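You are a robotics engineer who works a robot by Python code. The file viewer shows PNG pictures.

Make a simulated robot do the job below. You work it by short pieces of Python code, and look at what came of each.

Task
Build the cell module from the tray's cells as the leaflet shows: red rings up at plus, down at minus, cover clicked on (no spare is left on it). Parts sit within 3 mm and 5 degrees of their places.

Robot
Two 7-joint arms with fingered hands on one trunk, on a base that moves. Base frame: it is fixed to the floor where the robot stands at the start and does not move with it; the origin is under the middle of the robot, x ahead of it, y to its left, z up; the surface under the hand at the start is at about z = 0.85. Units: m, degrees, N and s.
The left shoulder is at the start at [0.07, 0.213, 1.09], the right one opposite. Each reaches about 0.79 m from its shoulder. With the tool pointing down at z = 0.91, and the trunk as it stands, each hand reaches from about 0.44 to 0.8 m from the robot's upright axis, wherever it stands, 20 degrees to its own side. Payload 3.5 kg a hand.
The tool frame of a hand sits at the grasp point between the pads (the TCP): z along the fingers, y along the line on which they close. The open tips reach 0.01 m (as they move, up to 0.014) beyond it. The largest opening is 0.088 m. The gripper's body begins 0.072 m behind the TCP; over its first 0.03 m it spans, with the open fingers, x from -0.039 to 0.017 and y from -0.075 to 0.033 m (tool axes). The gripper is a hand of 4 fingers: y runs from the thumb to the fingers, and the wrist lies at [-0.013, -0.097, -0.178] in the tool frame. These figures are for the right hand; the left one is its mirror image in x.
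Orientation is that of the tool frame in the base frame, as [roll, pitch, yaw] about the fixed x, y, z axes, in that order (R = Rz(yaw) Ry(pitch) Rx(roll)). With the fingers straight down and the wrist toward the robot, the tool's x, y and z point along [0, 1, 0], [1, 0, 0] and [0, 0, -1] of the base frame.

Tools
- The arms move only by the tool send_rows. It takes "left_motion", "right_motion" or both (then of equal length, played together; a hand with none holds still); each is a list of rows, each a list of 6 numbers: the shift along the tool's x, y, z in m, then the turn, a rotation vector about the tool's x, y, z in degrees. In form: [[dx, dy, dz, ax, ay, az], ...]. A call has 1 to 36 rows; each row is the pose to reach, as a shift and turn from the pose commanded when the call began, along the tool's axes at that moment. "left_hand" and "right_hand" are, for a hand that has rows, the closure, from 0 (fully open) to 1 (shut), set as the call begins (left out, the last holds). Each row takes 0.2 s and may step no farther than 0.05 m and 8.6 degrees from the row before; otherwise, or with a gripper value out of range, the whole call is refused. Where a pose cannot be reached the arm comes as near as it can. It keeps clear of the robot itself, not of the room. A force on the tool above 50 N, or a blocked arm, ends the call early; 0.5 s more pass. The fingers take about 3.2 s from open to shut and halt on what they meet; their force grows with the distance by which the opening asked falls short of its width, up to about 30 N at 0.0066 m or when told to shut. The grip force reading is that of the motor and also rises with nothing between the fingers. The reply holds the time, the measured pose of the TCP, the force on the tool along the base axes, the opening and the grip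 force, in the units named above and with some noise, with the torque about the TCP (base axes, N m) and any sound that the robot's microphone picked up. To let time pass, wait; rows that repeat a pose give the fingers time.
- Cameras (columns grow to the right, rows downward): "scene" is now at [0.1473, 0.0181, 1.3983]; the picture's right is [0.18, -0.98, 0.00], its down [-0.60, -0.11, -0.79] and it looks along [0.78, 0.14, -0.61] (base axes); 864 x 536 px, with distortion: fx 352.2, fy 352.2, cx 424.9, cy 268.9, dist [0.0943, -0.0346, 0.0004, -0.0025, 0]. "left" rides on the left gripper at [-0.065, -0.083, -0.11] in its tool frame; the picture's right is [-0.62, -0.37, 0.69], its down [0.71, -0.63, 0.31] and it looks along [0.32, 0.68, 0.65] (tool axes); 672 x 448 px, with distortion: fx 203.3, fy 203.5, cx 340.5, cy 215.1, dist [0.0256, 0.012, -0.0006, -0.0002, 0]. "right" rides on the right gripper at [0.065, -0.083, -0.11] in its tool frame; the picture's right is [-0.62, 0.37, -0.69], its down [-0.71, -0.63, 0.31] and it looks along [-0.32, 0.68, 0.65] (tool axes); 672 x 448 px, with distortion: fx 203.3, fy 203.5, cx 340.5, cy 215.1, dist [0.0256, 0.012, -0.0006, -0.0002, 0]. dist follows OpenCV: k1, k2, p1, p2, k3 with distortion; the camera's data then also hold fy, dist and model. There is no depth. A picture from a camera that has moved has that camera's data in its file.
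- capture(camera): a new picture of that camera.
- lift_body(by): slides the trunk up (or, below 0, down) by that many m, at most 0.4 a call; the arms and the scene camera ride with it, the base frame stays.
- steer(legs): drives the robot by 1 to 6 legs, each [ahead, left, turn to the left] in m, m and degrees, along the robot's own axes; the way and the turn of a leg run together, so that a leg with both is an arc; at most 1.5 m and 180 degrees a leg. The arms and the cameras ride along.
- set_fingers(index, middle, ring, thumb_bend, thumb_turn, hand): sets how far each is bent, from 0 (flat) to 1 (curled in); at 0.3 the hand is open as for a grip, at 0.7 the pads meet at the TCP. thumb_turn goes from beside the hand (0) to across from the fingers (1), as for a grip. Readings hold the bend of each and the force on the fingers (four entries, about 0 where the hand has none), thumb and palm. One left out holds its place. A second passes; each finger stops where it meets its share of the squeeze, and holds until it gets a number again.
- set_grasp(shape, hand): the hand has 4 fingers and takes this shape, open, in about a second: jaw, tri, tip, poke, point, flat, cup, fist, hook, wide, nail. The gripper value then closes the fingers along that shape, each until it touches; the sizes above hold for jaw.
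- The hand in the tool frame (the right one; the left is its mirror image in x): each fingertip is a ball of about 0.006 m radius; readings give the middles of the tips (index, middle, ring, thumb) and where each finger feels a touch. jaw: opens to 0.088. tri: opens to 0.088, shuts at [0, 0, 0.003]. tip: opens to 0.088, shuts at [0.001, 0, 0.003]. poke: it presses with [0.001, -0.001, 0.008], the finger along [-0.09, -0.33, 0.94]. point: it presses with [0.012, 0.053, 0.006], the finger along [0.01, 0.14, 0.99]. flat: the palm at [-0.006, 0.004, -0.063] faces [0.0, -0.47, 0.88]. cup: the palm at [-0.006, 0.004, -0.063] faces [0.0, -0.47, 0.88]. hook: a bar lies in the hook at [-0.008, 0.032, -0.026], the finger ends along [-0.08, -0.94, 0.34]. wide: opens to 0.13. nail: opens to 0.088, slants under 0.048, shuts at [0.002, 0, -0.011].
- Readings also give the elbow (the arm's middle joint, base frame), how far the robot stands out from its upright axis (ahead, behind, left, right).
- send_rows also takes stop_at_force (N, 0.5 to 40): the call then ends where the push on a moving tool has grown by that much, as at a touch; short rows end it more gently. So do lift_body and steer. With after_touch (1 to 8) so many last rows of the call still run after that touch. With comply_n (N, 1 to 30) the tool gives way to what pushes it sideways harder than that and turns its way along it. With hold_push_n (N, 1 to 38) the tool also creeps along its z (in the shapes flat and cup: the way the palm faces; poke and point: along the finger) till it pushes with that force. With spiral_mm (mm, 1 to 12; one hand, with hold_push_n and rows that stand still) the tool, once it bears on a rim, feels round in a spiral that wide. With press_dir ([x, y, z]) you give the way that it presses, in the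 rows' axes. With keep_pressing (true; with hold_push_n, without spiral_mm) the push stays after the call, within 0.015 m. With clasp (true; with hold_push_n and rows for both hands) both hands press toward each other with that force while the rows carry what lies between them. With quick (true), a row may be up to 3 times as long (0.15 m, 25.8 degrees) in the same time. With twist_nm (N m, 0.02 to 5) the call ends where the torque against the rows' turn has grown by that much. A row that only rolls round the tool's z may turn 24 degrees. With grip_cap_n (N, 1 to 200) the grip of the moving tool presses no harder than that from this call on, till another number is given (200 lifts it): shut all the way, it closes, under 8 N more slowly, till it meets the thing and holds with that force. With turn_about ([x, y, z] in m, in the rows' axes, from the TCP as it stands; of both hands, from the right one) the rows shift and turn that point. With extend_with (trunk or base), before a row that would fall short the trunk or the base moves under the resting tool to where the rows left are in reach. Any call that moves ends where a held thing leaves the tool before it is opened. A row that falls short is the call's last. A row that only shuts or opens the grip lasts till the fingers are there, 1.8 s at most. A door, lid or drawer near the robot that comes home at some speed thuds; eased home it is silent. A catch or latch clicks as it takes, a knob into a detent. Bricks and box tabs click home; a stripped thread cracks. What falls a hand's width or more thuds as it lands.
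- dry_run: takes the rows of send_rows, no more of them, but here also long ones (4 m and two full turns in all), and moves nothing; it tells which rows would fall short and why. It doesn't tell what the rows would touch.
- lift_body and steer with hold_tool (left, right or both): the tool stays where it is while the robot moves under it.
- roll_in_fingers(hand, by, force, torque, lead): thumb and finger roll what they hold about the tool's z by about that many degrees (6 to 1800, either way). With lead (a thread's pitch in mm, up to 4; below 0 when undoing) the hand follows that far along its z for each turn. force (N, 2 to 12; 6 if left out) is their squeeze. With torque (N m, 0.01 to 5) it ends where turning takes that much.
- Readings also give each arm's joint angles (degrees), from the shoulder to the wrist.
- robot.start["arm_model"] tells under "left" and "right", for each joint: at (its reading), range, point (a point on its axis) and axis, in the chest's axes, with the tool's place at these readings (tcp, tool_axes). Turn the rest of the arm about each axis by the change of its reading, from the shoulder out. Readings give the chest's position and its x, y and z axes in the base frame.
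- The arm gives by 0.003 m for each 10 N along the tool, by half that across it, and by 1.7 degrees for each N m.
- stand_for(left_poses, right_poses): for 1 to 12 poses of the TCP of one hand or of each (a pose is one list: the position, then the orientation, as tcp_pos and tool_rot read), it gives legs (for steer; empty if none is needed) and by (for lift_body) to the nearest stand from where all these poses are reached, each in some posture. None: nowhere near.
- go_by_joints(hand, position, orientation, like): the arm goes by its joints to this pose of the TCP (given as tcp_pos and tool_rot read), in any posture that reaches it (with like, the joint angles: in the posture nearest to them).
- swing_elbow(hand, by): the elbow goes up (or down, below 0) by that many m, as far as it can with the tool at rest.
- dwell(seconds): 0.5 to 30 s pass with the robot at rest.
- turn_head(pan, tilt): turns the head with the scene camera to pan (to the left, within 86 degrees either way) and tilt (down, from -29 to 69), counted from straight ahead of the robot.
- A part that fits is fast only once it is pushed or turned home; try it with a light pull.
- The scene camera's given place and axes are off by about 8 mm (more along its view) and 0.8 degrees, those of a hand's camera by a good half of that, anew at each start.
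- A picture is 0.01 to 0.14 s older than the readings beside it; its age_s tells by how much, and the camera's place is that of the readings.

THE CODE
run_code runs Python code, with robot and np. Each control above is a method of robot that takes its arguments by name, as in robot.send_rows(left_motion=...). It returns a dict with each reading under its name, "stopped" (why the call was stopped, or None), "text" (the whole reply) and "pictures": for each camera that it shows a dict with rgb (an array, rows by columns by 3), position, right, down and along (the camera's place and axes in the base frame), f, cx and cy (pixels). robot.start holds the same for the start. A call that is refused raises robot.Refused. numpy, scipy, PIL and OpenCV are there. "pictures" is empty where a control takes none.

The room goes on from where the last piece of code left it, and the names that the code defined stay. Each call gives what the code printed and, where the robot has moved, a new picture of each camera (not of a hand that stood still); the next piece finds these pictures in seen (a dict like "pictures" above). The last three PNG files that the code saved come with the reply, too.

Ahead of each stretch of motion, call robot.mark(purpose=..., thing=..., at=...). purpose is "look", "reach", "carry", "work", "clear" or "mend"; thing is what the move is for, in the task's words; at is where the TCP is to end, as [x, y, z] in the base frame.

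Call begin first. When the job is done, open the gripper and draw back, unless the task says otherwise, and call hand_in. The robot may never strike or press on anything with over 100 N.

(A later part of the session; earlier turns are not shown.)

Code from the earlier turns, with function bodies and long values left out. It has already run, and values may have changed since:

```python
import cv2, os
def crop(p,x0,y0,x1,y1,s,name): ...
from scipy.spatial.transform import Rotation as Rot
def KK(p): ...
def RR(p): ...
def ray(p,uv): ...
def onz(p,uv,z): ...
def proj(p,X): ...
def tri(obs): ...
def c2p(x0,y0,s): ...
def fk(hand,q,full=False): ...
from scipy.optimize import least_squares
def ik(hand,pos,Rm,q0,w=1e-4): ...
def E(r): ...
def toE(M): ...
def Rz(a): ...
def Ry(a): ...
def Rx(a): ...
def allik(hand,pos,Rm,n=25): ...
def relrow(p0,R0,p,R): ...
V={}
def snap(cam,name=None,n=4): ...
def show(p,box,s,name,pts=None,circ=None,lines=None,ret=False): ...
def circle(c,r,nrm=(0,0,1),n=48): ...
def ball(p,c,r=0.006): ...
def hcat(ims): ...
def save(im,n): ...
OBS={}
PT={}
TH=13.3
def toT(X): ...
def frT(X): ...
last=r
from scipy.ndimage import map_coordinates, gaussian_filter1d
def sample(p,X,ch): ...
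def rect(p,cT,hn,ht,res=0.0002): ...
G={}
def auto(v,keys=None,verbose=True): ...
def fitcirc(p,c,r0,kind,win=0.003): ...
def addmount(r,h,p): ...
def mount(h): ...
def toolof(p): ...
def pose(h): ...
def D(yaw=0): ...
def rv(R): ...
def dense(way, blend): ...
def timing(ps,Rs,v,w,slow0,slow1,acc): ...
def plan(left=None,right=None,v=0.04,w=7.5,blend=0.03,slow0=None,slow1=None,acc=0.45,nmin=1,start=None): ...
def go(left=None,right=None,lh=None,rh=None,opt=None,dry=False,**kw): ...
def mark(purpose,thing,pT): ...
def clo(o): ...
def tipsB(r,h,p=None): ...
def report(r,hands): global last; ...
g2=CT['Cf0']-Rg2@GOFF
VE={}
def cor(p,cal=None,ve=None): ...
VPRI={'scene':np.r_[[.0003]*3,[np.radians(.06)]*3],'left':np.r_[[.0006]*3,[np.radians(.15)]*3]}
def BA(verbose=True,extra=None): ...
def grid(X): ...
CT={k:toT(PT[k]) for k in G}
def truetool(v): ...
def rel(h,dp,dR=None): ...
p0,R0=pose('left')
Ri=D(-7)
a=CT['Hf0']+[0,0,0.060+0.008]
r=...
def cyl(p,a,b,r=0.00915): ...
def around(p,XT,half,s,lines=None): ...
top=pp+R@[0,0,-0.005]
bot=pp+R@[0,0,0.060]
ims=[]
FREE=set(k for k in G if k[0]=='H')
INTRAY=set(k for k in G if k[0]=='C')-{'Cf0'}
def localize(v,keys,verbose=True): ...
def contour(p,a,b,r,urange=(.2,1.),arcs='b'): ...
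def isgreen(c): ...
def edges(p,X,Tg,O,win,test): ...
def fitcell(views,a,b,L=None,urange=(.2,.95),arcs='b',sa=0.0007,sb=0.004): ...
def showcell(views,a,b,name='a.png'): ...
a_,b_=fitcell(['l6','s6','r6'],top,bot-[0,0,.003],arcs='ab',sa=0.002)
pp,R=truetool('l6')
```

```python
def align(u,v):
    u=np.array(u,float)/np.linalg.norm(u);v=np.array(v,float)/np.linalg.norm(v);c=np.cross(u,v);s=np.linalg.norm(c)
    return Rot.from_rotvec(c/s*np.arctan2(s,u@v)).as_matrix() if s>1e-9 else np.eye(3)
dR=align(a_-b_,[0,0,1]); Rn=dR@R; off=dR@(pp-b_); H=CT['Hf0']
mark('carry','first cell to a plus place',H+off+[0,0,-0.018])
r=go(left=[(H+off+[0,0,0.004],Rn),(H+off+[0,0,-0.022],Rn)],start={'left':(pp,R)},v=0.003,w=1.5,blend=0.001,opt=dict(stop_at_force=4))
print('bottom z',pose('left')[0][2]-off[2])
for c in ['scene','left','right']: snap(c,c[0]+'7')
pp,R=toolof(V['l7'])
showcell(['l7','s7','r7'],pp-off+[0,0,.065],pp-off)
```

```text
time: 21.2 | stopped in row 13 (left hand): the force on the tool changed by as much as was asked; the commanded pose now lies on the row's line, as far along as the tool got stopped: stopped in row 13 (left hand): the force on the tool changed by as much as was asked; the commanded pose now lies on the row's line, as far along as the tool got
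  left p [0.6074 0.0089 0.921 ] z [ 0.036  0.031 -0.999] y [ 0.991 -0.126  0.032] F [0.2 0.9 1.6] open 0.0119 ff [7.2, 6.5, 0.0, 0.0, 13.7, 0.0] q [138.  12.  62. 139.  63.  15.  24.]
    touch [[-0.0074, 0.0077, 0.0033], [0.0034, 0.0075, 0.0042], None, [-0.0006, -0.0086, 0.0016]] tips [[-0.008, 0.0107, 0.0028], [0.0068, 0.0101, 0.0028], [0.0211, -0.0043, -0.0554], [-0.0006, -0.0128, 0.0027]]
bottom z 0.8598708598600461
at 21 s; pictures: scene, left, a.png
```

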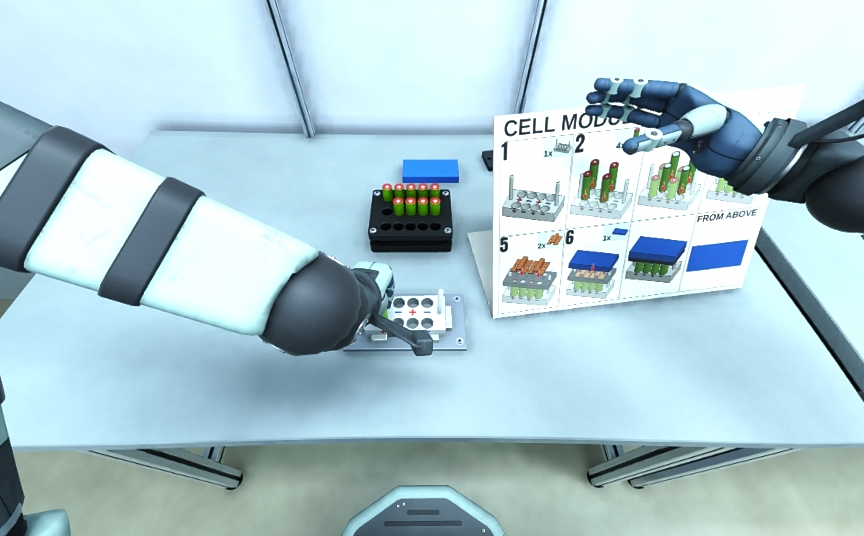

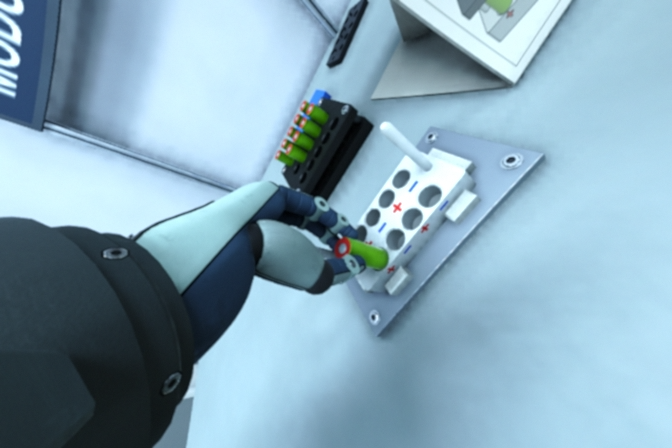

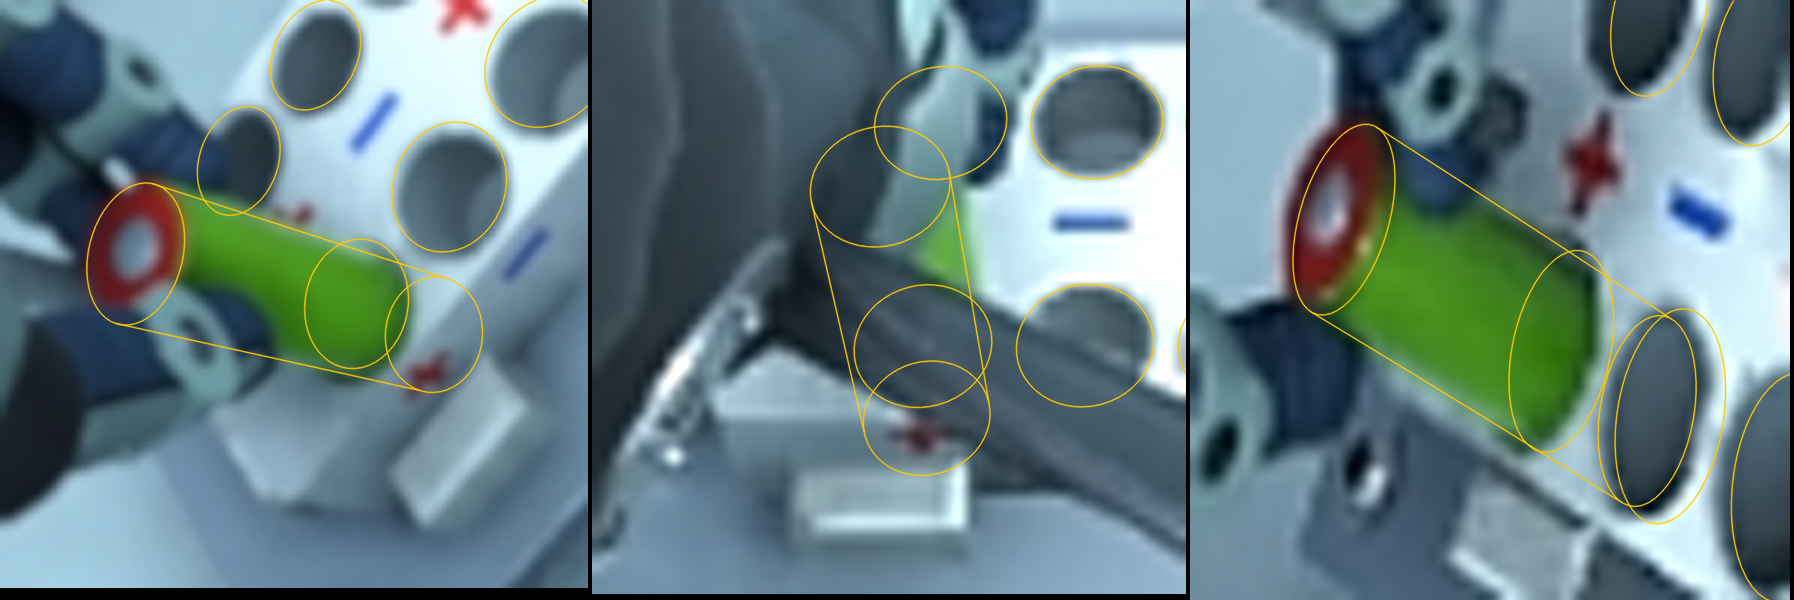

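```python
def go(left=None,right=None,lh=None,rh=None,opt=None,dry=False,wait=0,**kw):
    a=plan(left,right,**kw); hands=[k[:-7] for k in a]
    for k in a: a[k]=[[0.]*6]*wait+a[k]
    d=robot.dry_run(**a)['text']
    if dry or 'fall short' in d:
        print(len(list(a.values())[0]),'rows:',d)
        if dry: return
        raise RuntimeError('would fall short')
    if lh is not None: a['left_hand']=float(lh)
    if rh is not None: a['right_hand']=float(rh)
    r=robot.send_rows(**a,**(opt or {})); report(r,hands); return r
def report(r,hands):
    global last; last=r
    ex=[l for l in r['text'].split('\n') if not l.startswith(('left_','right_','trunk','robot x','stands','chest','head','left joints allow','right joints allow'))]
    print(' | '.join(ex))
    for h in hands:
        pc=snap(h,n=1); addmount(r,h,pc); p,R=toolof(pc)
        print(' ',h,'p',p,'z',np.round(R[:,2],3),'F',np.round(toT(r[h+'_wrist_force']),1),'open',r[h+'_opening'],'ff',r[h+'_finger forces'],'q',np.round(r[h+'_joint angles']))
        if h+'_touch' in r: print('    touch',r[h+'_touch'])
NV=[8]
def views(cams='lsr'):
    NV[0]+=1; out=[]
    for c in cams: snap({'l':'left','s':'scene','r':'right'}[c],c+str(NV[0])); out.append(c+str(NV[0]))
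    return out
def gpose(k,yaw,depth): R=D(yaw); return CT[k]-R@[0.0003,0.0003,-depth],R
def pick(k,yaw,depth,thing):
    g,Rg=gpose(k,yaw,depth); v,=views('l'); localize(v,sorted(INTRAY))
    mark('reach',thing,g)
    r=go(left=[(g+[0,0,0.012],Rg),(g,Rg)],start={'left':truetool(v)},v=0.005,blend=0.004,acc=0.8,opt=dict(stop_at_force=3))
    if r['stopped']: raise RuntimeError('touch on the way down')
    r=robot.send_rows(left_motion=[[0]*6],left_hand=1,grip_cap_n=15); report(r,['left']); print('   aim',g)
    ff=r['left_finger forces']; assert min(ff[0],ff[1])>2 and ff[4]>6 and r['left_opening']>0.009
    INTRAY.discard(k)
def carry(hk,yaw,thing,tvia=None):
    p0,R0=pose('left'); Ri=D(yaw); a=CT[hk]+[0,0,0.060+0.008]; mark('carry',thing,a)
    r=go(left=[(p0+[0,0,0.095],R0),(a+[0,0,0.06],Ri),(a,Ri)],blend=[0.022,0.018],v=0.04,slow0=(0.045,0.016),slow1=(0.02,0.014))
    assert not r['stopped']
def measure(h,hk):
    vs=views('lsr' if h=='left' else 'rsl')
    for v in vs: localize(v,sorted(FREE-{hk}))
    pp,R=truetool(vs[0]); a,b=fitcell(vs,pp+R@[0,0.0003,-0.005],pp+R@[0,0,0.0607],L=0.0657,arcs='ab' if h=='left' else 'b',sa=0.001)
    print('in tool',R.T@(a-pp),R.T@(b-pp),'foot off',b-CT[hk]); showcell(vs,a,b); return pp,R,a,b
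FREE.discard('Hf0')
p0,R0=pose('left'); g,Rg=gpose('Cb0',-7,0.005)
mark('reach','second cell in the tray',g+[0,0,0.02])
r=go(left=[(p0+[0,0,0.06],R0),(g+[0,0,0.06],Rg),(g+[0,0,0.02],Rg)],lh=clo(0.021),wait=2,blend=[0.022,0.03],slow0=(0.015,0.012))
pick('Cb0',-7,0.005,'second cell in the tray')
carry('Hf2',-7,'second cell to a plus place')
M=measure('left','Hf2')
```

```text
time: 25.2
  left p [0.8717 0.0128 0.9361] z [-0.004  0.001 -1.   ] F [-0.2 -0.5  0.4] open 0.0226 ff [0.0, 0.1, 0.0, 0.0, 0.1, 0.1] q [119.   6.  48.  67.  44. -10. -28.]
l9 8 res 0.03 [1.1 0.2 0.2] [ 0.04 -0.11  0.03]
time: 26.7
  left p [0.8736 0.0157 0.9168] z [-0.002  0.003 -1.   ] F [-0.5 -0.6  0.3] open 0.0226 ff [0.0, 0.0, 0.0, 0.0, 0.0, 0.0] q [117.   6.  48.  67.  42.  -8. -28.]
time: 28.2
  left p [0.8734 0.0155 0.9167] z [-0.002  0.003 -1.   ] F [ 0.2  1.1 -1. ] open 0.0137 ff [4.8, 5.1, 0.0, 0.1, 8.8, 0.0] q [117.   6.  48.  67.  42.  -8. -27.]
    touch [[-0.0043, 0.0069, 0.0032], [0.005, 0.0066, 0.0026], None, [-0.0002, -0.0088, 0.0021]]
   aim [0.8729 0.0135 0.9169]
time: 31.7
  left p [ 0.6067 -0.0416  0.9492] z [ 0.002 -0.007 -1.   ] F [-0.   0.7 -1.5] open 0.0124 ff [7.4, 7.6, 0.1, 0.1, 13.1, 0.0] q [139.   8.  68. 131.  63.   6.  24.]
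    touch [[-0.0047, 0.0078, 0.0023], [0.0048, 0.0074, 0.004], None, [-0.0003, -0.0082, 0.0026]]
l10 3 res 0.06 [0.6 0.  0.2] [ 0.01 -0.1  -0.04]
s10 1 res 0.02 [0.  0.1 0. ] [ 0.02 -0.01  0.01]
r10 4 res 0.06 [ 0.  -0.2 -0.2] [-0.22  0.01 -0.07]
fit n [44, 30, 46] a [ 0.608  -0.0406  0.9551] b [ 0.6075 -0.0425  0.8894] len 65.7 grow [-0.33 -0.21 -0.11]
in tool [ 0.001   0.0004 -0.0056] [-0.0006 -0.0002  0.0602] foot off [-0.0004 -0.0054  0.0087]
at 32 s; pictures: scene, left, a.png
```

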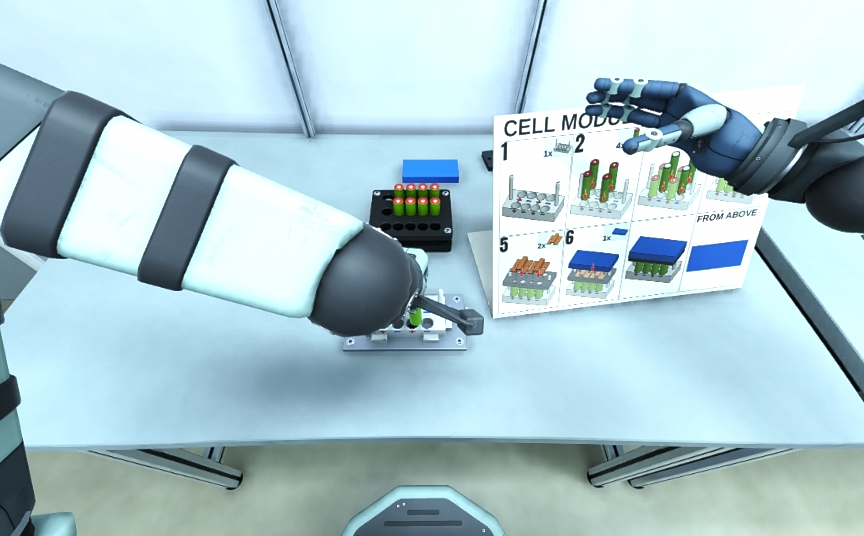

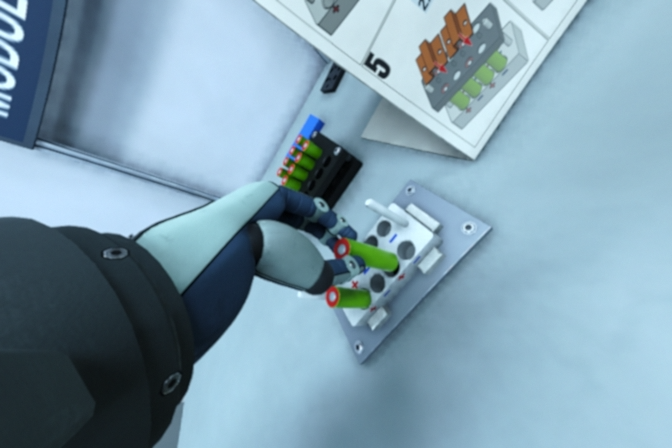

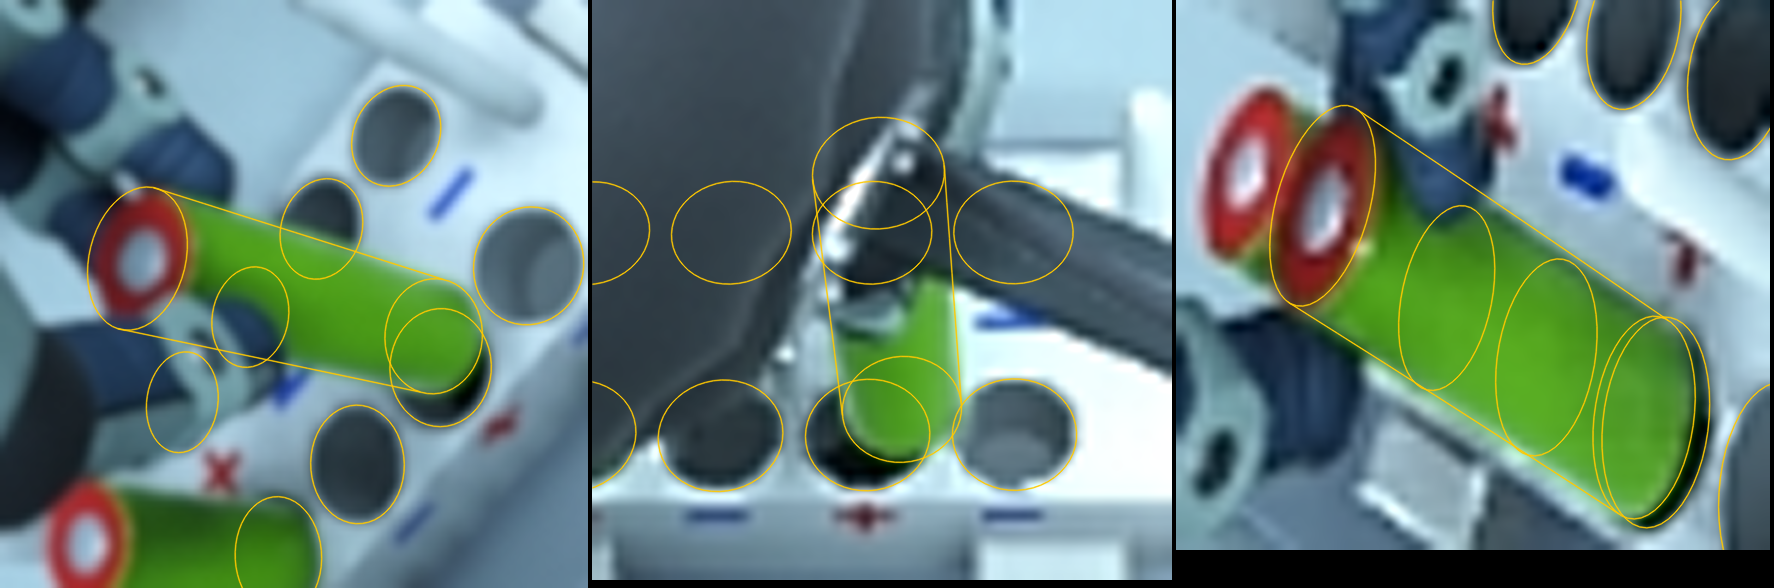

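```python
CMD={};LOG=[]
def step(pR,row): return pR[0]+pR[1]@np.array(row[:3]),pR[1]@Rot.from_rotvec(np.radians(row[3:])).as_matrix()
def readpose(r,h): return toT(r[h+'_tcp_pos']),Rz(-TH)@E(r[h+'_tool_rot'])
def track(r,a):
    for h in ('left','right'):
        if h+'_motion' not in a: continue
        c=step(CMD[h],a[h+'_motion'][-1]); m=pose(h); t=readpose(r,h)
        print('    cam-cmd',np.round((m[0]-c[0])*1e3,1),np.round(rv(m[1]@c[1].T),2),'read-cmd',np.round((t[0]-c[0])*1e3,1),np.round(rv(t[1]@c[1].T),2))
        LOG.append((h,c,m,t,r['stopped']))
        if r['stopped']:
            rows=np.array([[0.]*6]+a[h+'_motion']); s=np.linspace(0,len(rows)-1,2000); rr=np.array([np.interp(s,range(len(rows)),rows[:,k]) for k in range(6)]).T
            i=np.argmin(np.linalg.norm(CMD[h][0]+rr[:,:3]@CMD[h][1].T-(m[0]+t[0])/2,axis=1)); c=step(CMD[h],rr[i])
        CMD[h]=c
def go(left=None,right=None,lh=None,rh=None,opt=None,dry=False,wait=0,**kw):
    a=plan(left,right,**kw); hands=[k[:-7] for k in a]
    for k in a: a[k]=[[0.]*6]*wait+a[k]
    d=robot.dry_run(**a)['text']
    if dry or 'fall short' in d:
        print(len(list(a.values())[0]),'rows:',d)
        if dry: return
        raise RuntimeError('would fall short')
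    if lh is not None: a['left_hand']=float(lh)
    if rh is not None: a['right_hand']=float(rh)
    r=robot.send_rows(**a,**(opt or {})); report(r,hands); track(r,a); return r
for h in ('left','right'): CMD[h]=pose(h)
def seatpose(M,hk,dz):
    pp,R,a,b=M; dR=align(a-b,[0,0,1]); return CT[hk]+dR@(pp-b)+[0,0,dz],dR@R
w=seatpose(M,'Hf2',0.003)
mark('carry','second cell to a plus place',w[0])
r=go(left=[w],start={'left':M[:2]},v=0.005,w=1.5,acc=0.8)
M=measure('left','Hf2')
```

```text
time: 32.8
  left p [ 0.6067 -0.0355  0.9421] z [ 0.012  0.018 -1.   ] F [ 0.1 -1.3 -0.3] open 0.0124 ff [6.9, 8.1, 0.1, 0.0, 13.1, 0.1] q [139.   7.  68. 132.  64.   7.  25.]
    touch [[-0.0053, 0.0078, 0.0028], [0.0049, 0.0081, 0.0035], None, [-0.0001, -0.0095, 0.0018]]
    cam-cmd [ 0.2  2.4 -1.4] [-0.18 -0.1   0.03] read-cmd [ 0.9  1.9 -0.7] [-0.21 -0.13 -0.02]
l11 3 res 0.14 [ 1.  -0.5  0.3] [-0.07 -0.16 -0.04]
s11 2 res 0.13 [-0.  0. -0.] [0.01 0.01 0.01]
r11 4 res 0.07 [-0.  -0.2 -0.2] [-0.23  0.04 -0.09]
fit n [42, 27, 46] a [ 0.6087 -0.0345  0.9461] b [ 0.6075 -0.0373  0.8804] len 65.8 grow [ 0.  -0.   0.1]
in tool [ 0.0018  0.0006 -0.0035] [-0.0023 -0.0012  0.0621] foot off [-0.0004 -0.0002 -0.0003]
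at 33 s; pictures: scene, left, a.png
```

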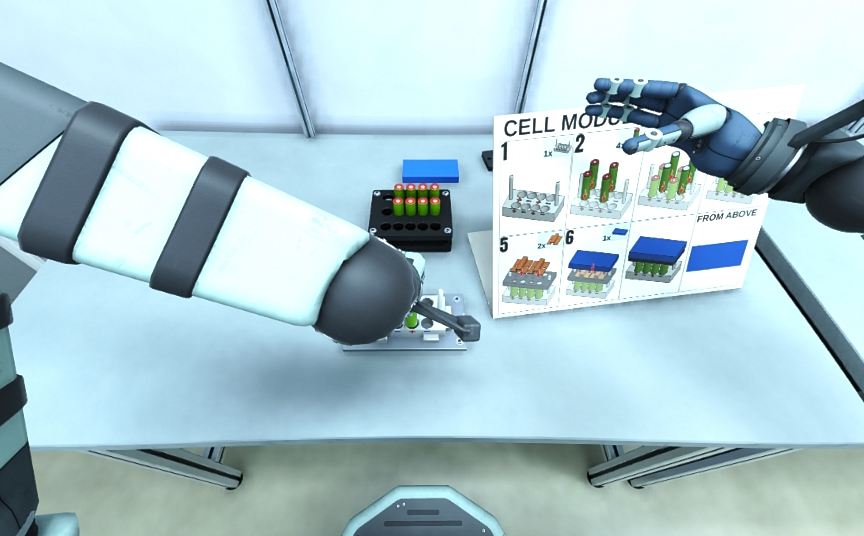

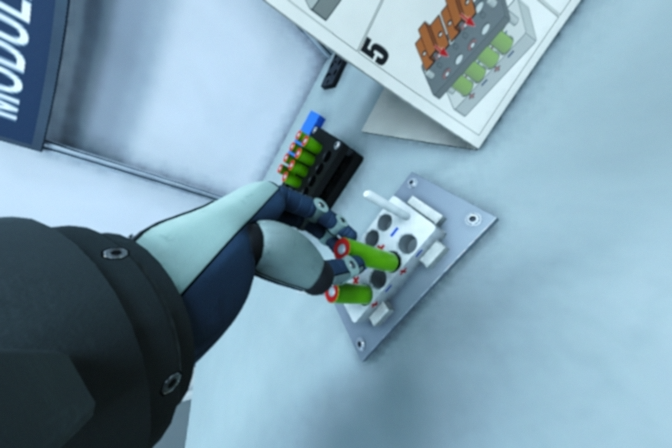

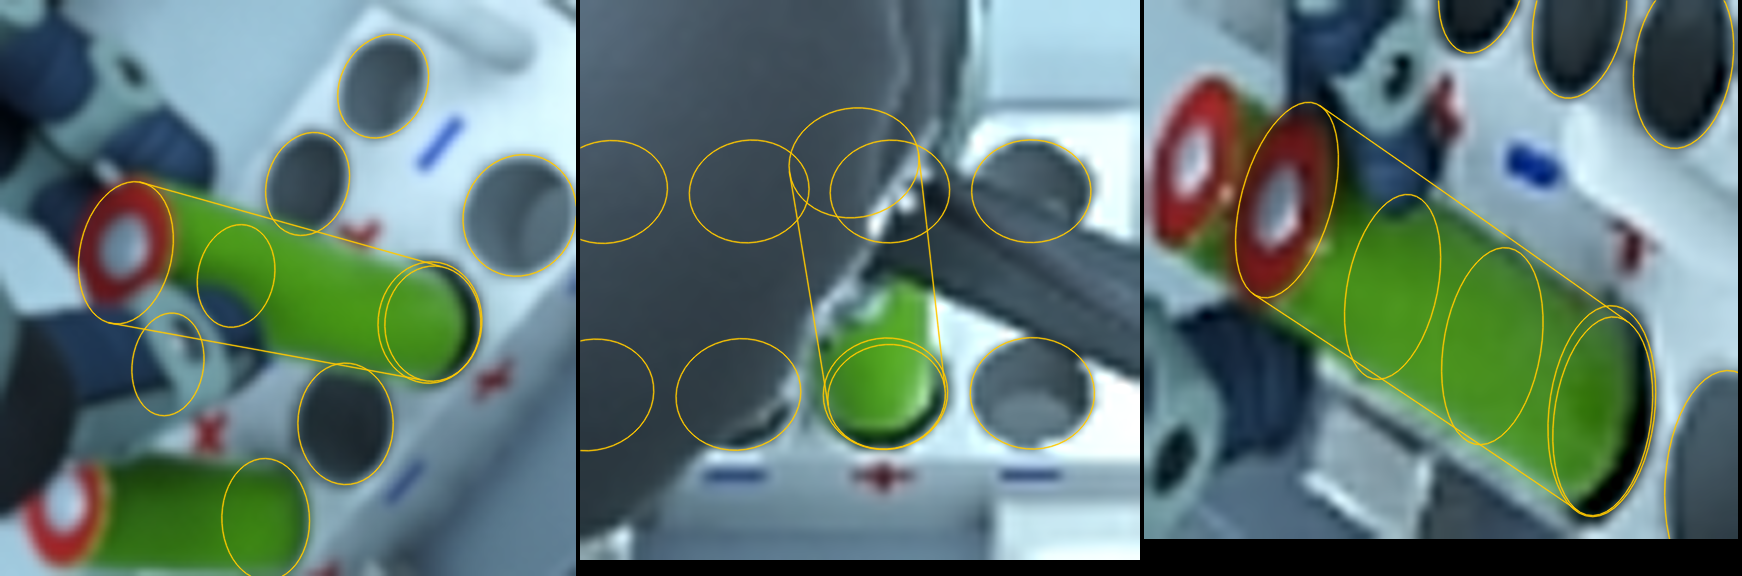

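```python
def edges(p,X,Tg,O,win,test,score=lambda I:I[...,1]-.5*(I[...,0]+I[...,2]),gmin=1.5):
    uv=proj(p,X); tg=proj(p,X+Tg*1e-4)-uv; n=np.c_[-tg[:,1],tg[:,0]]; n/=np.linalg.norm(n,axis=1)[:,None]
    n*=np.sign(((proj(p,X+O*1e-4)-uv)*n).sum(1))[:,None]
    s=np.arange(-win-2.5,win+2.51,.25); Q=(uv[:,None,:]+n[:,None,:]*s[None,:,None]).astype(np.float32)
    I=cv2.remap(p['rgb'].astype(np.float32),Q[...,0],Q[...,1],cv2.INTER_CUBIC)
    g=-gaussian_filter1d(score(I),2,axis=1,order=1); E_=np.zeros(len(uv)); ok=np.zeros(len(uv),bool)
    for i in range(len(uv)):
        js=np.arange(10,len(s)-10); js=js[(g[i,js]>=g[i,js-1])&(g[i,js]>=g[i,js+1])&(g[i,js]>gmin)&test(I[i,js-9],I[i,js+9])]
        if len(js)==0: continue
        j=js[np.argmax(g[i,js])]; w=np.clip(g[i,j-6:j+7]-.6*g[i,j],0,None); E_[i]=(w*s[j-6:j+7]).sum()/w.sum(); ok[i]=True
    return uv+n*E_[:,None],n,ok
for n_,hk in (('6','Hf0'),('10','Hf2'),('11','Hf2')):
    vs=[c+n_ for c in 'lsr']; pp,R=truetool(vs[0])
    a,b=fitcell(vs,pp+R@[0,0.0003,-0.005],pp+R@[0,0,0.0607],arcs='ab',sa=0.001); print('in tool',R.T@(a-pp),R.T@(b-pp),'foot off',b-CT[hk])
showcell(vs,a,b); M=(pp,R,a,b)
```

```text
fit n [45, 23, 46] a [0.6087 0.0088 0.9547] b [0.6069 0.0076 0.8886] len 66.2 grow [-0.44 -0.4  -0.46]
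in tool [ 0.0003  0.     -0.0052] [-0.0013 -0.0019  0.0609] foot off [-0.0011 -0.0002  0.0079]
fit n [44, 30, 48] a [ 0.6075 -0.0412  0.9559] b [ 0.6071 -0.0427  0.8899] len 66.0 grow [-0.39 -0.48 -0.29]
in tool [ 0.0004 -0.0001 -0.0063] [-0.0007 -0.0006  0.0597] foot off [-0.0007 -0.0056  0.0092]
fit n [43, 25, 47] a [ 0.6074 -0.0361  0.9492] b [ 0.6073 -0.036   0.8838] len 65.4 grow [-0.47 -0.58 -0.37]
in tool [ 0.0002 -0.0005 -0.0067] [-0.001  -0.0015  0.0587] foot off [-0.0006  0.0011  0.0031]
at 33 s; pictures: a.png
```

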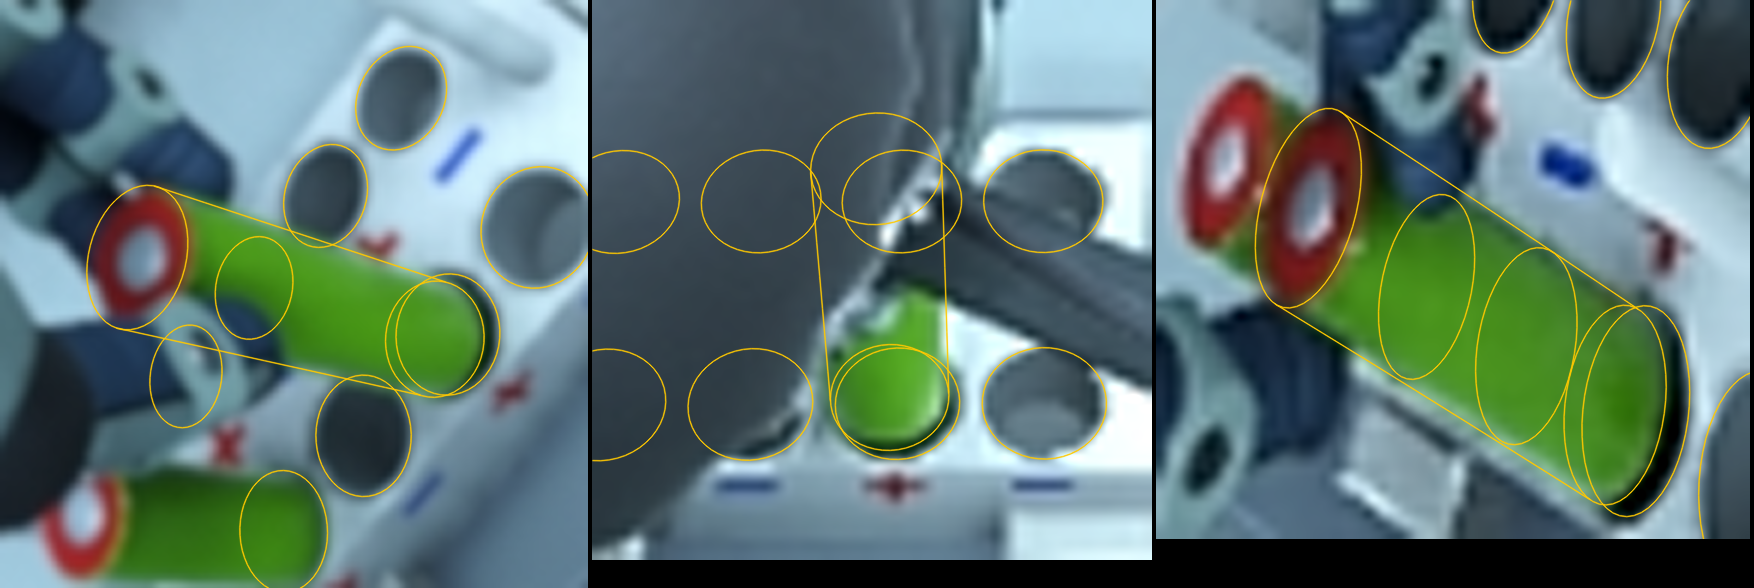

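```python
def insert(h,M,hk,thing,gain=0.7,depth=0.0225,force=4):
    pp,R,a,b=M; w=seatpose(M,hk,0.); w0=w[0].copy(); e=(b-CT[hk]); w0[:2]+=(1-gain)*e[:2]
    mark('carry',thing,w0+[0,0,-0.021])
    z1=min(0.003,e[2]*0.6)
    r=go(**{h:[(w0+[0,0,z1],w[1]),(w0+[0,0,-depth],w[1])]},start={h:(pp,R)},v=0.004,w=1.5,blend=0.001,slow0=(e[2]+0.002,0.0025),acc=0.8,opt=dict(stop_at_force=force))
    d=CT[hk][2]-(pose(h)[0][2]-(w[0][2]-CT[hk][2])); print('depth %.1f mm'%(d*1e3)); return d
d=insert('left',M,'Hf2','second cell to a plus place')
```

```text
time: 35.2 | stopped in row 9 (left hand): the force on the tool changed by as much as was asked; the commanded pose now lies on the row's line, as far along as the tool got
  left p [ 0.6076 -0.037   0.9199] z [ 0.011  0.018 -1.   ] F [ 0.4  1.7 -1.1] open 0.0122 ff [6.0, 9.7, 0.0, 0.0, 13.3, 0.0] q [136.   5.  65. 132.  63.  11.  26.]
    touch [[-0.0063, 0.0065, 0.0032], [0.0039, 0.0077, 0.0041], None, [0.0005, -0.0092, 0.0024]]
    cam-cmd [0.9 1.4 2. ] [-0.14  0.09 -0.01] read-cmd [0.7 1.7 2.2] [-0.14  0.02 -0.02]
depth 19.6 mm
at 35 s; pictures: scene, left
```

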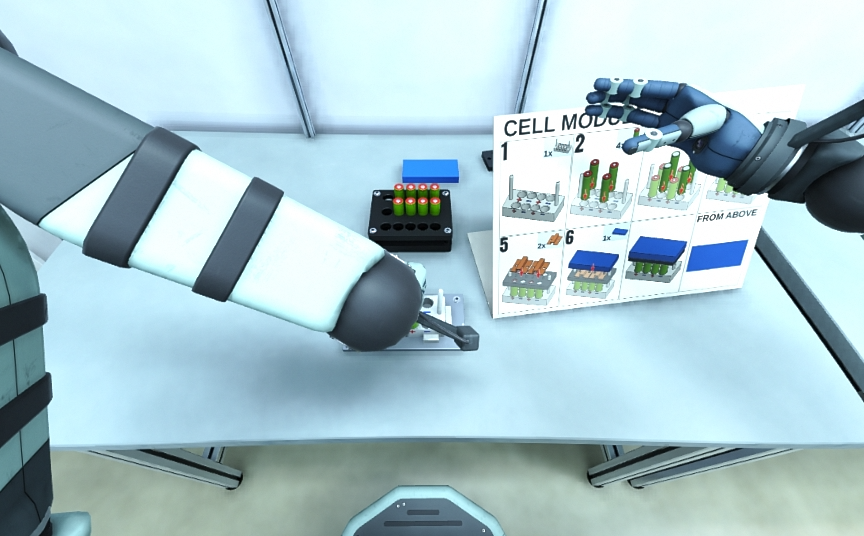

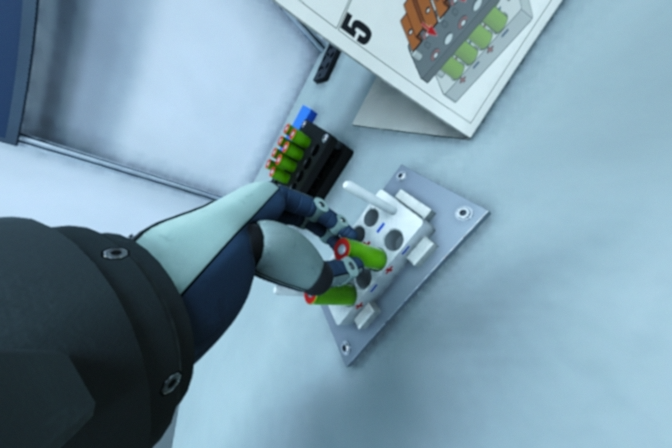

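```python
def track(r,a,gain=0.3):
    for h in ('left','right'):
        if h+'_motion' not in a: continue
        c=step(CMD[h],a[h+'_motion'][-1]); m=pose(h); t=readpose(r,h); mp=(m[0]+t[0])/2
        if r['stopped']:
            rows=np.array([[0.]*6]+a[h+'_motion']); s=np.linspace(0,len(rows)-1,2000); rr=np.array([np.interp(s,range(len(rows)),rows[:,k]) for k in range(6)]).T
            i=np.argmin(np.linalg.norm(CMD[h][0]+rr[:,:3]@CMD[h][1].T-mp,axis=1)); c=step(CMD[h],rr[i])
        print('    cam-cmd',np.round((m[0]-c[0])*1e3,1),np.round(rv(m[1]@c[1].T),2),'read-cmd',np.round((t[0]-c[0])*1e3,1),np.round(rv(t[1]@c[1].T),2))
        LOG.append((h,c,m,t,r['stopped']))
        if np.linalg.norm(r[h+'_wrist_force'])<2.5:
            c=(c[0]+gain*(mp-c[0]),Rot.from_rotvec(np.radians(gain*(rv(m[1]@c[1].T)+rv(t[1]@c[1].T))/2)).as_matrix()@c[1])
        CMD[h]=c
def go(left=None,right=None,lh=None,rh=None,opt=None,dry=False,wait=0,start=None,**kw):
    a=plan(left,right,start={**CMD,**(start or {})},**kw); hands=[k[:-7] for k in a]
    for k in a: a[k]=[[0.]*6]*wait+a[k]
    d=robot.dry_run(**a)['text']
    if dry or 'fall short' in d:
        print(len(list(a.values())[0]),'rows:',d)
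        if dry: return
        raise RuntimeError('would fall short')
    if lh is not None: a['left_hand']=float(lh)
    if rh is not None: a['right_hand']=float(rh)
    r=robot.send_rows(**a,**(opt or {})); report(r,hands); track(r,a); return r
def mix(A,B,f=.5): return A[0]+f*(B[0]-A[0]),Rot.from_rotvec(np.radians(f*rv(B[1]@A[1].T))).as_matrix()@A[1]
CMD['left']=mix(CMD['left'],pose('left'),.8)
def pick(k,yaw,depth,thing):
    g,Rg=gpose(k,yaw,depth); v,=views('l'); localize(v,sorted(INTRAY))
    mark('reach',thing,g)
    r=go(left=[(g+[0,0,0.012],Rg),(g,Rg)],start={'left':mix(CMD['left'],truetool(v),.6)},v=0.005,blend=0.004,acc=0.8,opt=dict(stop_at_force=3))
    print('   aim',g)
    if r['stopped']: raise RuntimeError('touch on the way down')
    grip(k)
def grip(k):
    r=robot.send_rows(left_motion=[[0]*6],left_hand=1,grip_cap_n=15); report(r,['left'])
    ff=r['left_finger forces']; assert min(ff[0],ff[1])>2 and ff[4]>6 and r['left_opening']>0.009
    INTRAY.discard(k)
def carry(hk,yaw,thing):
    p0,R0=CMD['left']; Ri=D(yaw); a=CT[hk]+[0,0,0.060+0.006]; mark('carry',thing,a)
    r=go(left=[(p0+[0,0,0.095],R0),(a+[0,0,0.06],Ri),(a,Ri)],blend=[0.022,0.018],v=0.04,slow0=(0.045,0.016),slow1=(0.02,0.012))
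    assert not r['stopped']
def tonext(k,yaw,depth,thing):
    p0,R0=CMD['left']; g,Rg=gpose(k,yaw,depth)
    mark('reach',thing,g+[0,0,0.02])
    r=go(left=[(p0+[0,0,0.06],R0),(g+[0,0,0.06],Rg),(g+[0,0,0.02],Rg)],lh=clo(0.020),wait=2,blend=[0.022,0.03],slow0=(0.015,0.012))
    assert not r['stopped']
FREE.discard('Hf2')
tonext('Cb1',-12,0.0045,'third cell in the tray')
pick('Cb1',-12,0.0045,'third cell in the tray')
```

```text
time: 39.1
  left p [ 0.8726 -0.0088  0.9378] z [ 0.003  0.005 -1.   ] F [-0.2 -0.8  0.9] open 0.0187 ff [0.1, 0.0, 0.1, 0.0, 0.0, 0.0] q [118.   4.  48.  65.  42. -11. -31.]
    cam-cmd [-0.3  0.   0.4] [ 0.27 -0.18  0.07] read-cmd [-0.3  0.7  0.9] [ 0.27 -0.16  0.2 ]
l12 7 res 0.04 [ 0.8  0.  -0.4] [ 0.03 -0.03  0.05]
time: 40.6
  left p [ 0.8721 -0.0081  0.9171] z [ 0.001 -0.003 -1.   ] F [-0.5  0.7  0.4] open 0.0187 ff [0.0, 0.0, 0.1, 0.1, 0.0, 0.1] q [117.   4.  48.  66.  40.  -9. -30.]
    cam-cmd [-0.5  0.9 -0.4] [-0.03 -0.13  0.28] read-cmd [-0.3  0.4 -1. ] [-0.08 -0.15  0.15]
   aim [ 0.8729 -0.0089  0.9174]
time: 41.9
  left p [ 0.8722 -0.0079  0.9173] z [ 0.001 -0.003 -1.   ] F [0.1 1.  0.6] open 0.0116 ff [5.3, 5.1, 0.0, 0.0, 10.6, 0.1] q [117.   4.  48.  66.  40.  -9. -30.]
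    touch [[-0.0057, 0.0092, 0.0027], [0.0049, 0.0092, 0.0032], None, [-0.0002, -0.0066, 0.002]]
at 42 s; pictures: scene, left
```

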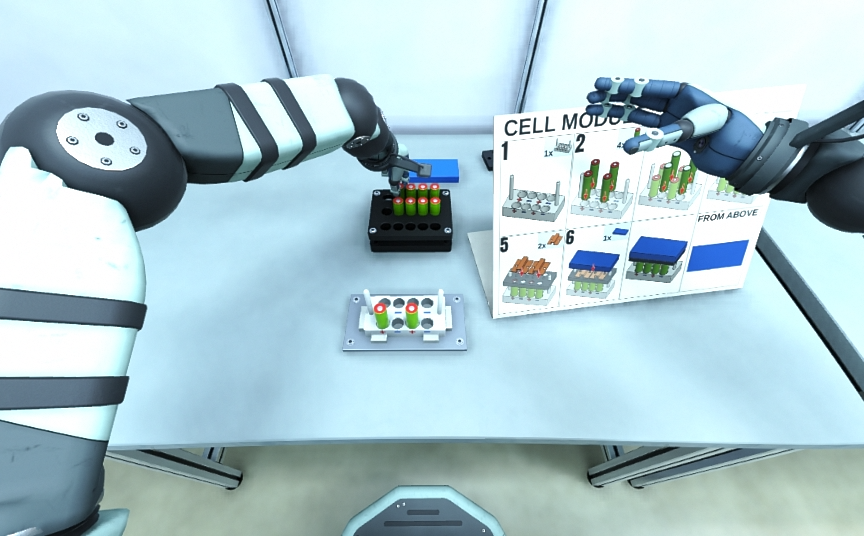

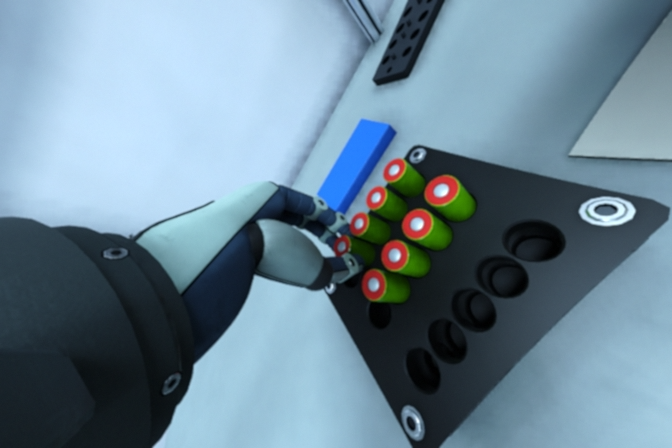

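```python
carry('Hb0',-10,'third cell to a plus place')
M=measure('left','Hb0')
```

```text
time: 45.2
  left p [0.6431 0.0086 0.948 ] z [-0.001 -0.001 -1.   ] F [ 0.7 -0.5 -1.1] open 0.0115 ff [6.8, 6.2, 0.0, 0.1, 13.4, 0.1] q [138.  20.  60. 130.  57.   9.   7.]
    touch [[-0.0055, 0.0105, 0.0026], [0.0048, 0.0089, 0.0038], None, [0.0004, -0.007, 0.0021]]
    cam-cmd [-0.9  0.9  1.4] [-0.03  0.06  0.01] read-cmd [-0.7  1.1  0.2] [ 0.03  0.2  -0.  ]
l13 5 res 0.08 [ 1.4 -0.6 -0.6] [-0.07  0.   -0.07]
s13 3 res 0.04 [-0.  0. -0.] [0.   0.01 0.01]
r13 3 res 0.04 [ 0.  -0.3 -0.2] [-0.21  0.01 -0.06]
fit n [43, 25, 48] a [0.6459 0.0071 0.9541] b [0.6437 0.0068 0.8885] len 65.7 grow [-0.43 -0.33 -0.35]
in tool [-0.0005  0.0014 -0.0067] [-0.0011 -0.0007  0.0589] foot off [-0.0003 -0.0009  0.0078]
at 45 s; pictures: scene, left, a.png
```

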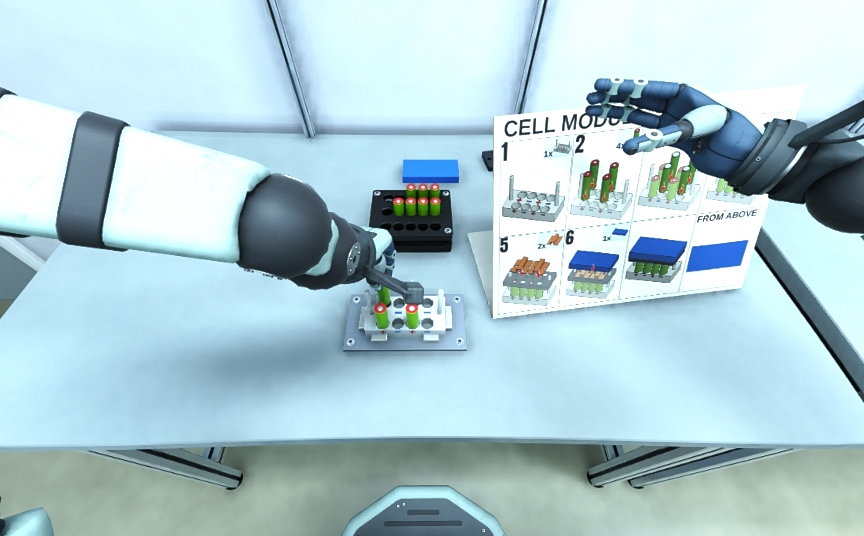

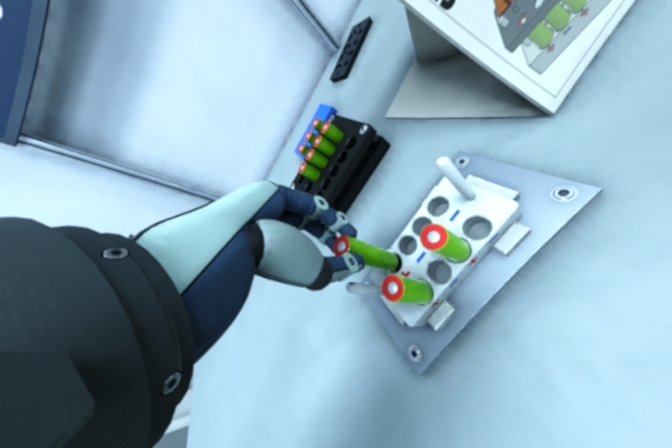

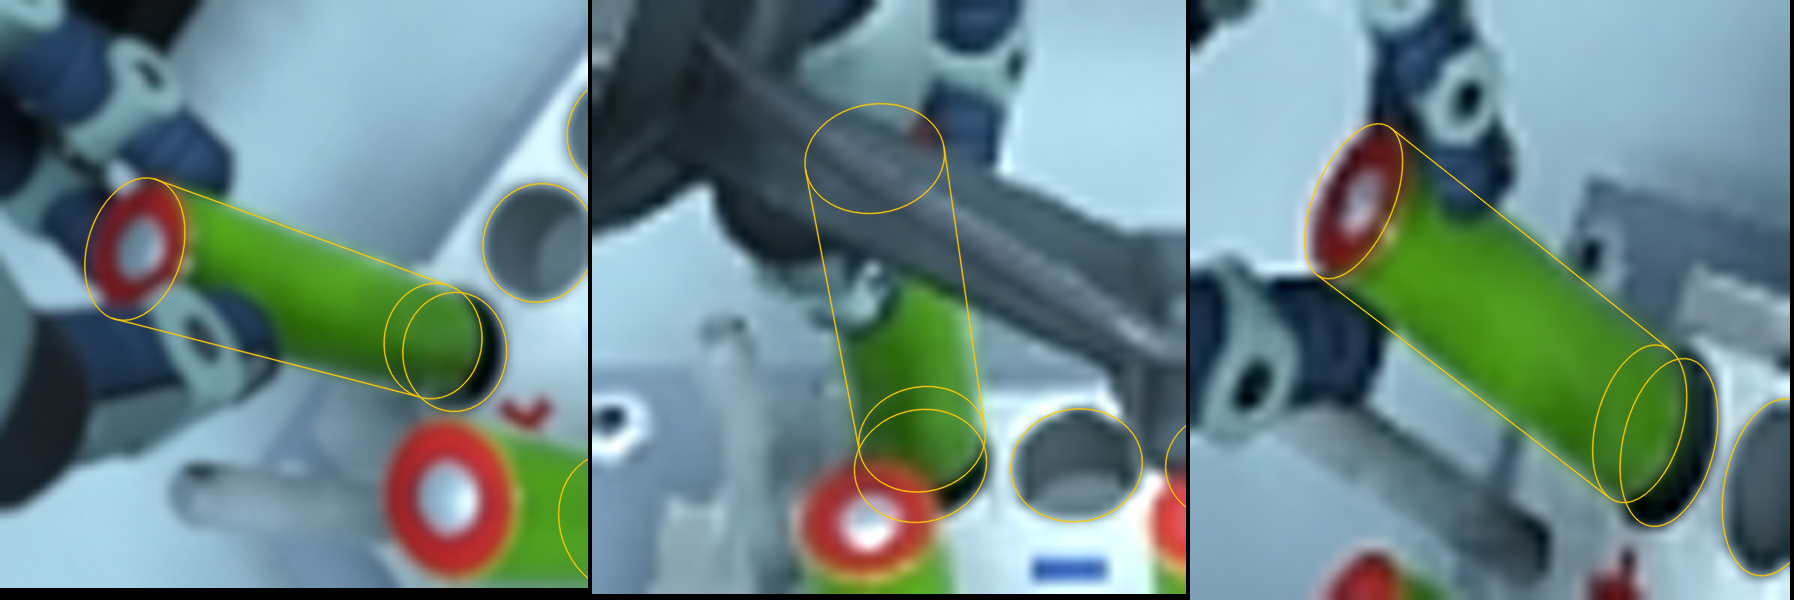

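```python
d=insert('left',M,'Hb0','third cell to a plus place',gain=0.8)
```

```text
time: 48.0 | stopped in row 11 (left hand): the force on the tool changed by as much as was asked; the commanded pose now lies on the row's line, as far along as the tool got
  left p [0.6421 0.008  0.9216] z [ 0.032  0.008 -0.999] F [-0.8 -0.1  0.6] open 0.0115 ff [8.3, 6.6, 0.1, 0.0, 13.5, 0.1] q [135.  17.  59. 132.  58.  16.  10.]
    touch [[-0.0058, 0.009, 0.003], [0.0055, 0.0084, 0.004], None, [-0.0005, -0.0075, 0.0032]]
    cam-cmd [ 0.1 -0.5  0.4] [ 0.18  0.02 -0.07] read-cmd [ 0.6 -1.3 -0.4] [ 0.09 -0.02 -0.01]
depth 18.0 mm
at 48 s; pictures: scene, left
```

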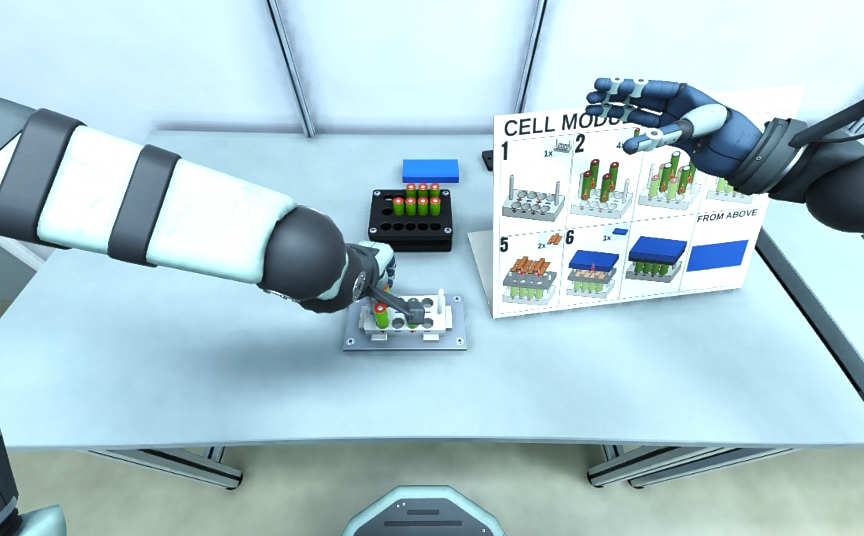

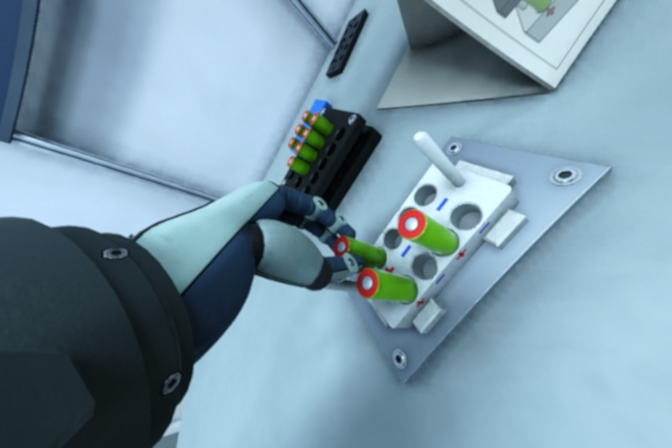

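```python
FREE.discard('Hb0')
tonext('Cf1',-2,0.0045,'fourth cell in the tray')
pick('Cf1',-2,0.0045,'fourth cell in the tray')
carry('Hb2',-10,'fourth cell to a plus place')
M=measure('left','Hb2')
```

```text
time: 51.7
  left p [ 0.8339 -0.0076  0.9376] z [ 0.     0.004 -1.   ] F [1.1 1.  0.1] open 0.0194 ff [0.0, 0.0, 0.0, 0.0, 0.0, 0.0] q [122.   5.  52.  77.  50.  -4. -17.]
    cam-cmd [-1.1  1.2  0.2] [ 0.23 -0.   -0.04] read-cmd [-0.6  1.5  0.3] [ 0.3  -0.01 -0.1 ]
l14 6 res 0.04 [0.5 0.5 0.3] [ 0.11 -0.16 -0.03]
time: 53.2
  left p [ 0.8357 -0.0086  0.9161] z [-0.002 -0.003 -1.   ] F [-0.1  0.  -0.7] open 0.0194 ff [0.1, 0.1, 0.0, 0.0, 0.1, 0.0] q [120.   5.  51.  77.  48.  -2. -16.]
    cam-cmd [ 0.8  1.2 -0.8] [-0.03  0.03  0.  ] read-cmd [-0.4 -0.   0.2] [-0.14  0.01  0.07]
   aim [ 0.835  -0.0088  0.9174]
time: 54.5
  left p [ 0.8352 -0.0088  0.9158] z [-0.002 -0.003 -1.   ] F [-0.7  0.2  0.6] open 0.0126 ff [4.2, 5.5, 0.0, 0.0, 9.8, 0.0] q [120.   5.  51.  78.  48.  -1. -16.]
    touch [[-0.0044, 0.0082, 0.0028], [0.0053, 0.0083, 0.0029], None, [-0.0004, -0.008, 0.0023]]
time: 57.6
  left p [ 0.6444 -0.0355  0.9449] z [ 0.    -0.002 -1.   ] F [-0.1  0.  -1.4] open 0.0115 ff [6.0, 9.2, 0.0, 0.1, 13.5, 0.0] q [136.  11.  64. 124.  59.   7.  11.]
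    touch [[-0.0048, 0.0078, 0.0029], [0.0042, 0.0088, 0.0028], None, [0.0009, -0.0074, 0.0038]]
    cam-cmd [ 0.7  1.7 -1.8] [-0.1  -0.01  0.2 ] read-cmd [ 1.2  1.4 -1.2] [-0.02 -0.1   0.1 ]
l15 2 res 0.08 [ 2.2 -0.7 -0.2] [-0.07 -0.06 -0.09]
s15 3 res 0.04 [-0.  0. -0.] [0.01 0.01 0.02]
r15 1 res 0.01 [ 0.1 -0.2 -0.2] [-0.21  0.   -0.03]
fit n [40, 32, 42] a [ 0.6471 -0.0351  0.9531] b [ 0.6462 -0.0354  0.8875] len 65.7 grow [-0.39 -0.3  -0.22]
in tool [ 0.0014  0.0001 -0.0084] [ 0.0011 -0.001   0.0573] foot off [0.0024 0.0018 0.0068]
at 58 s; pictures: scene, left, a.png
```

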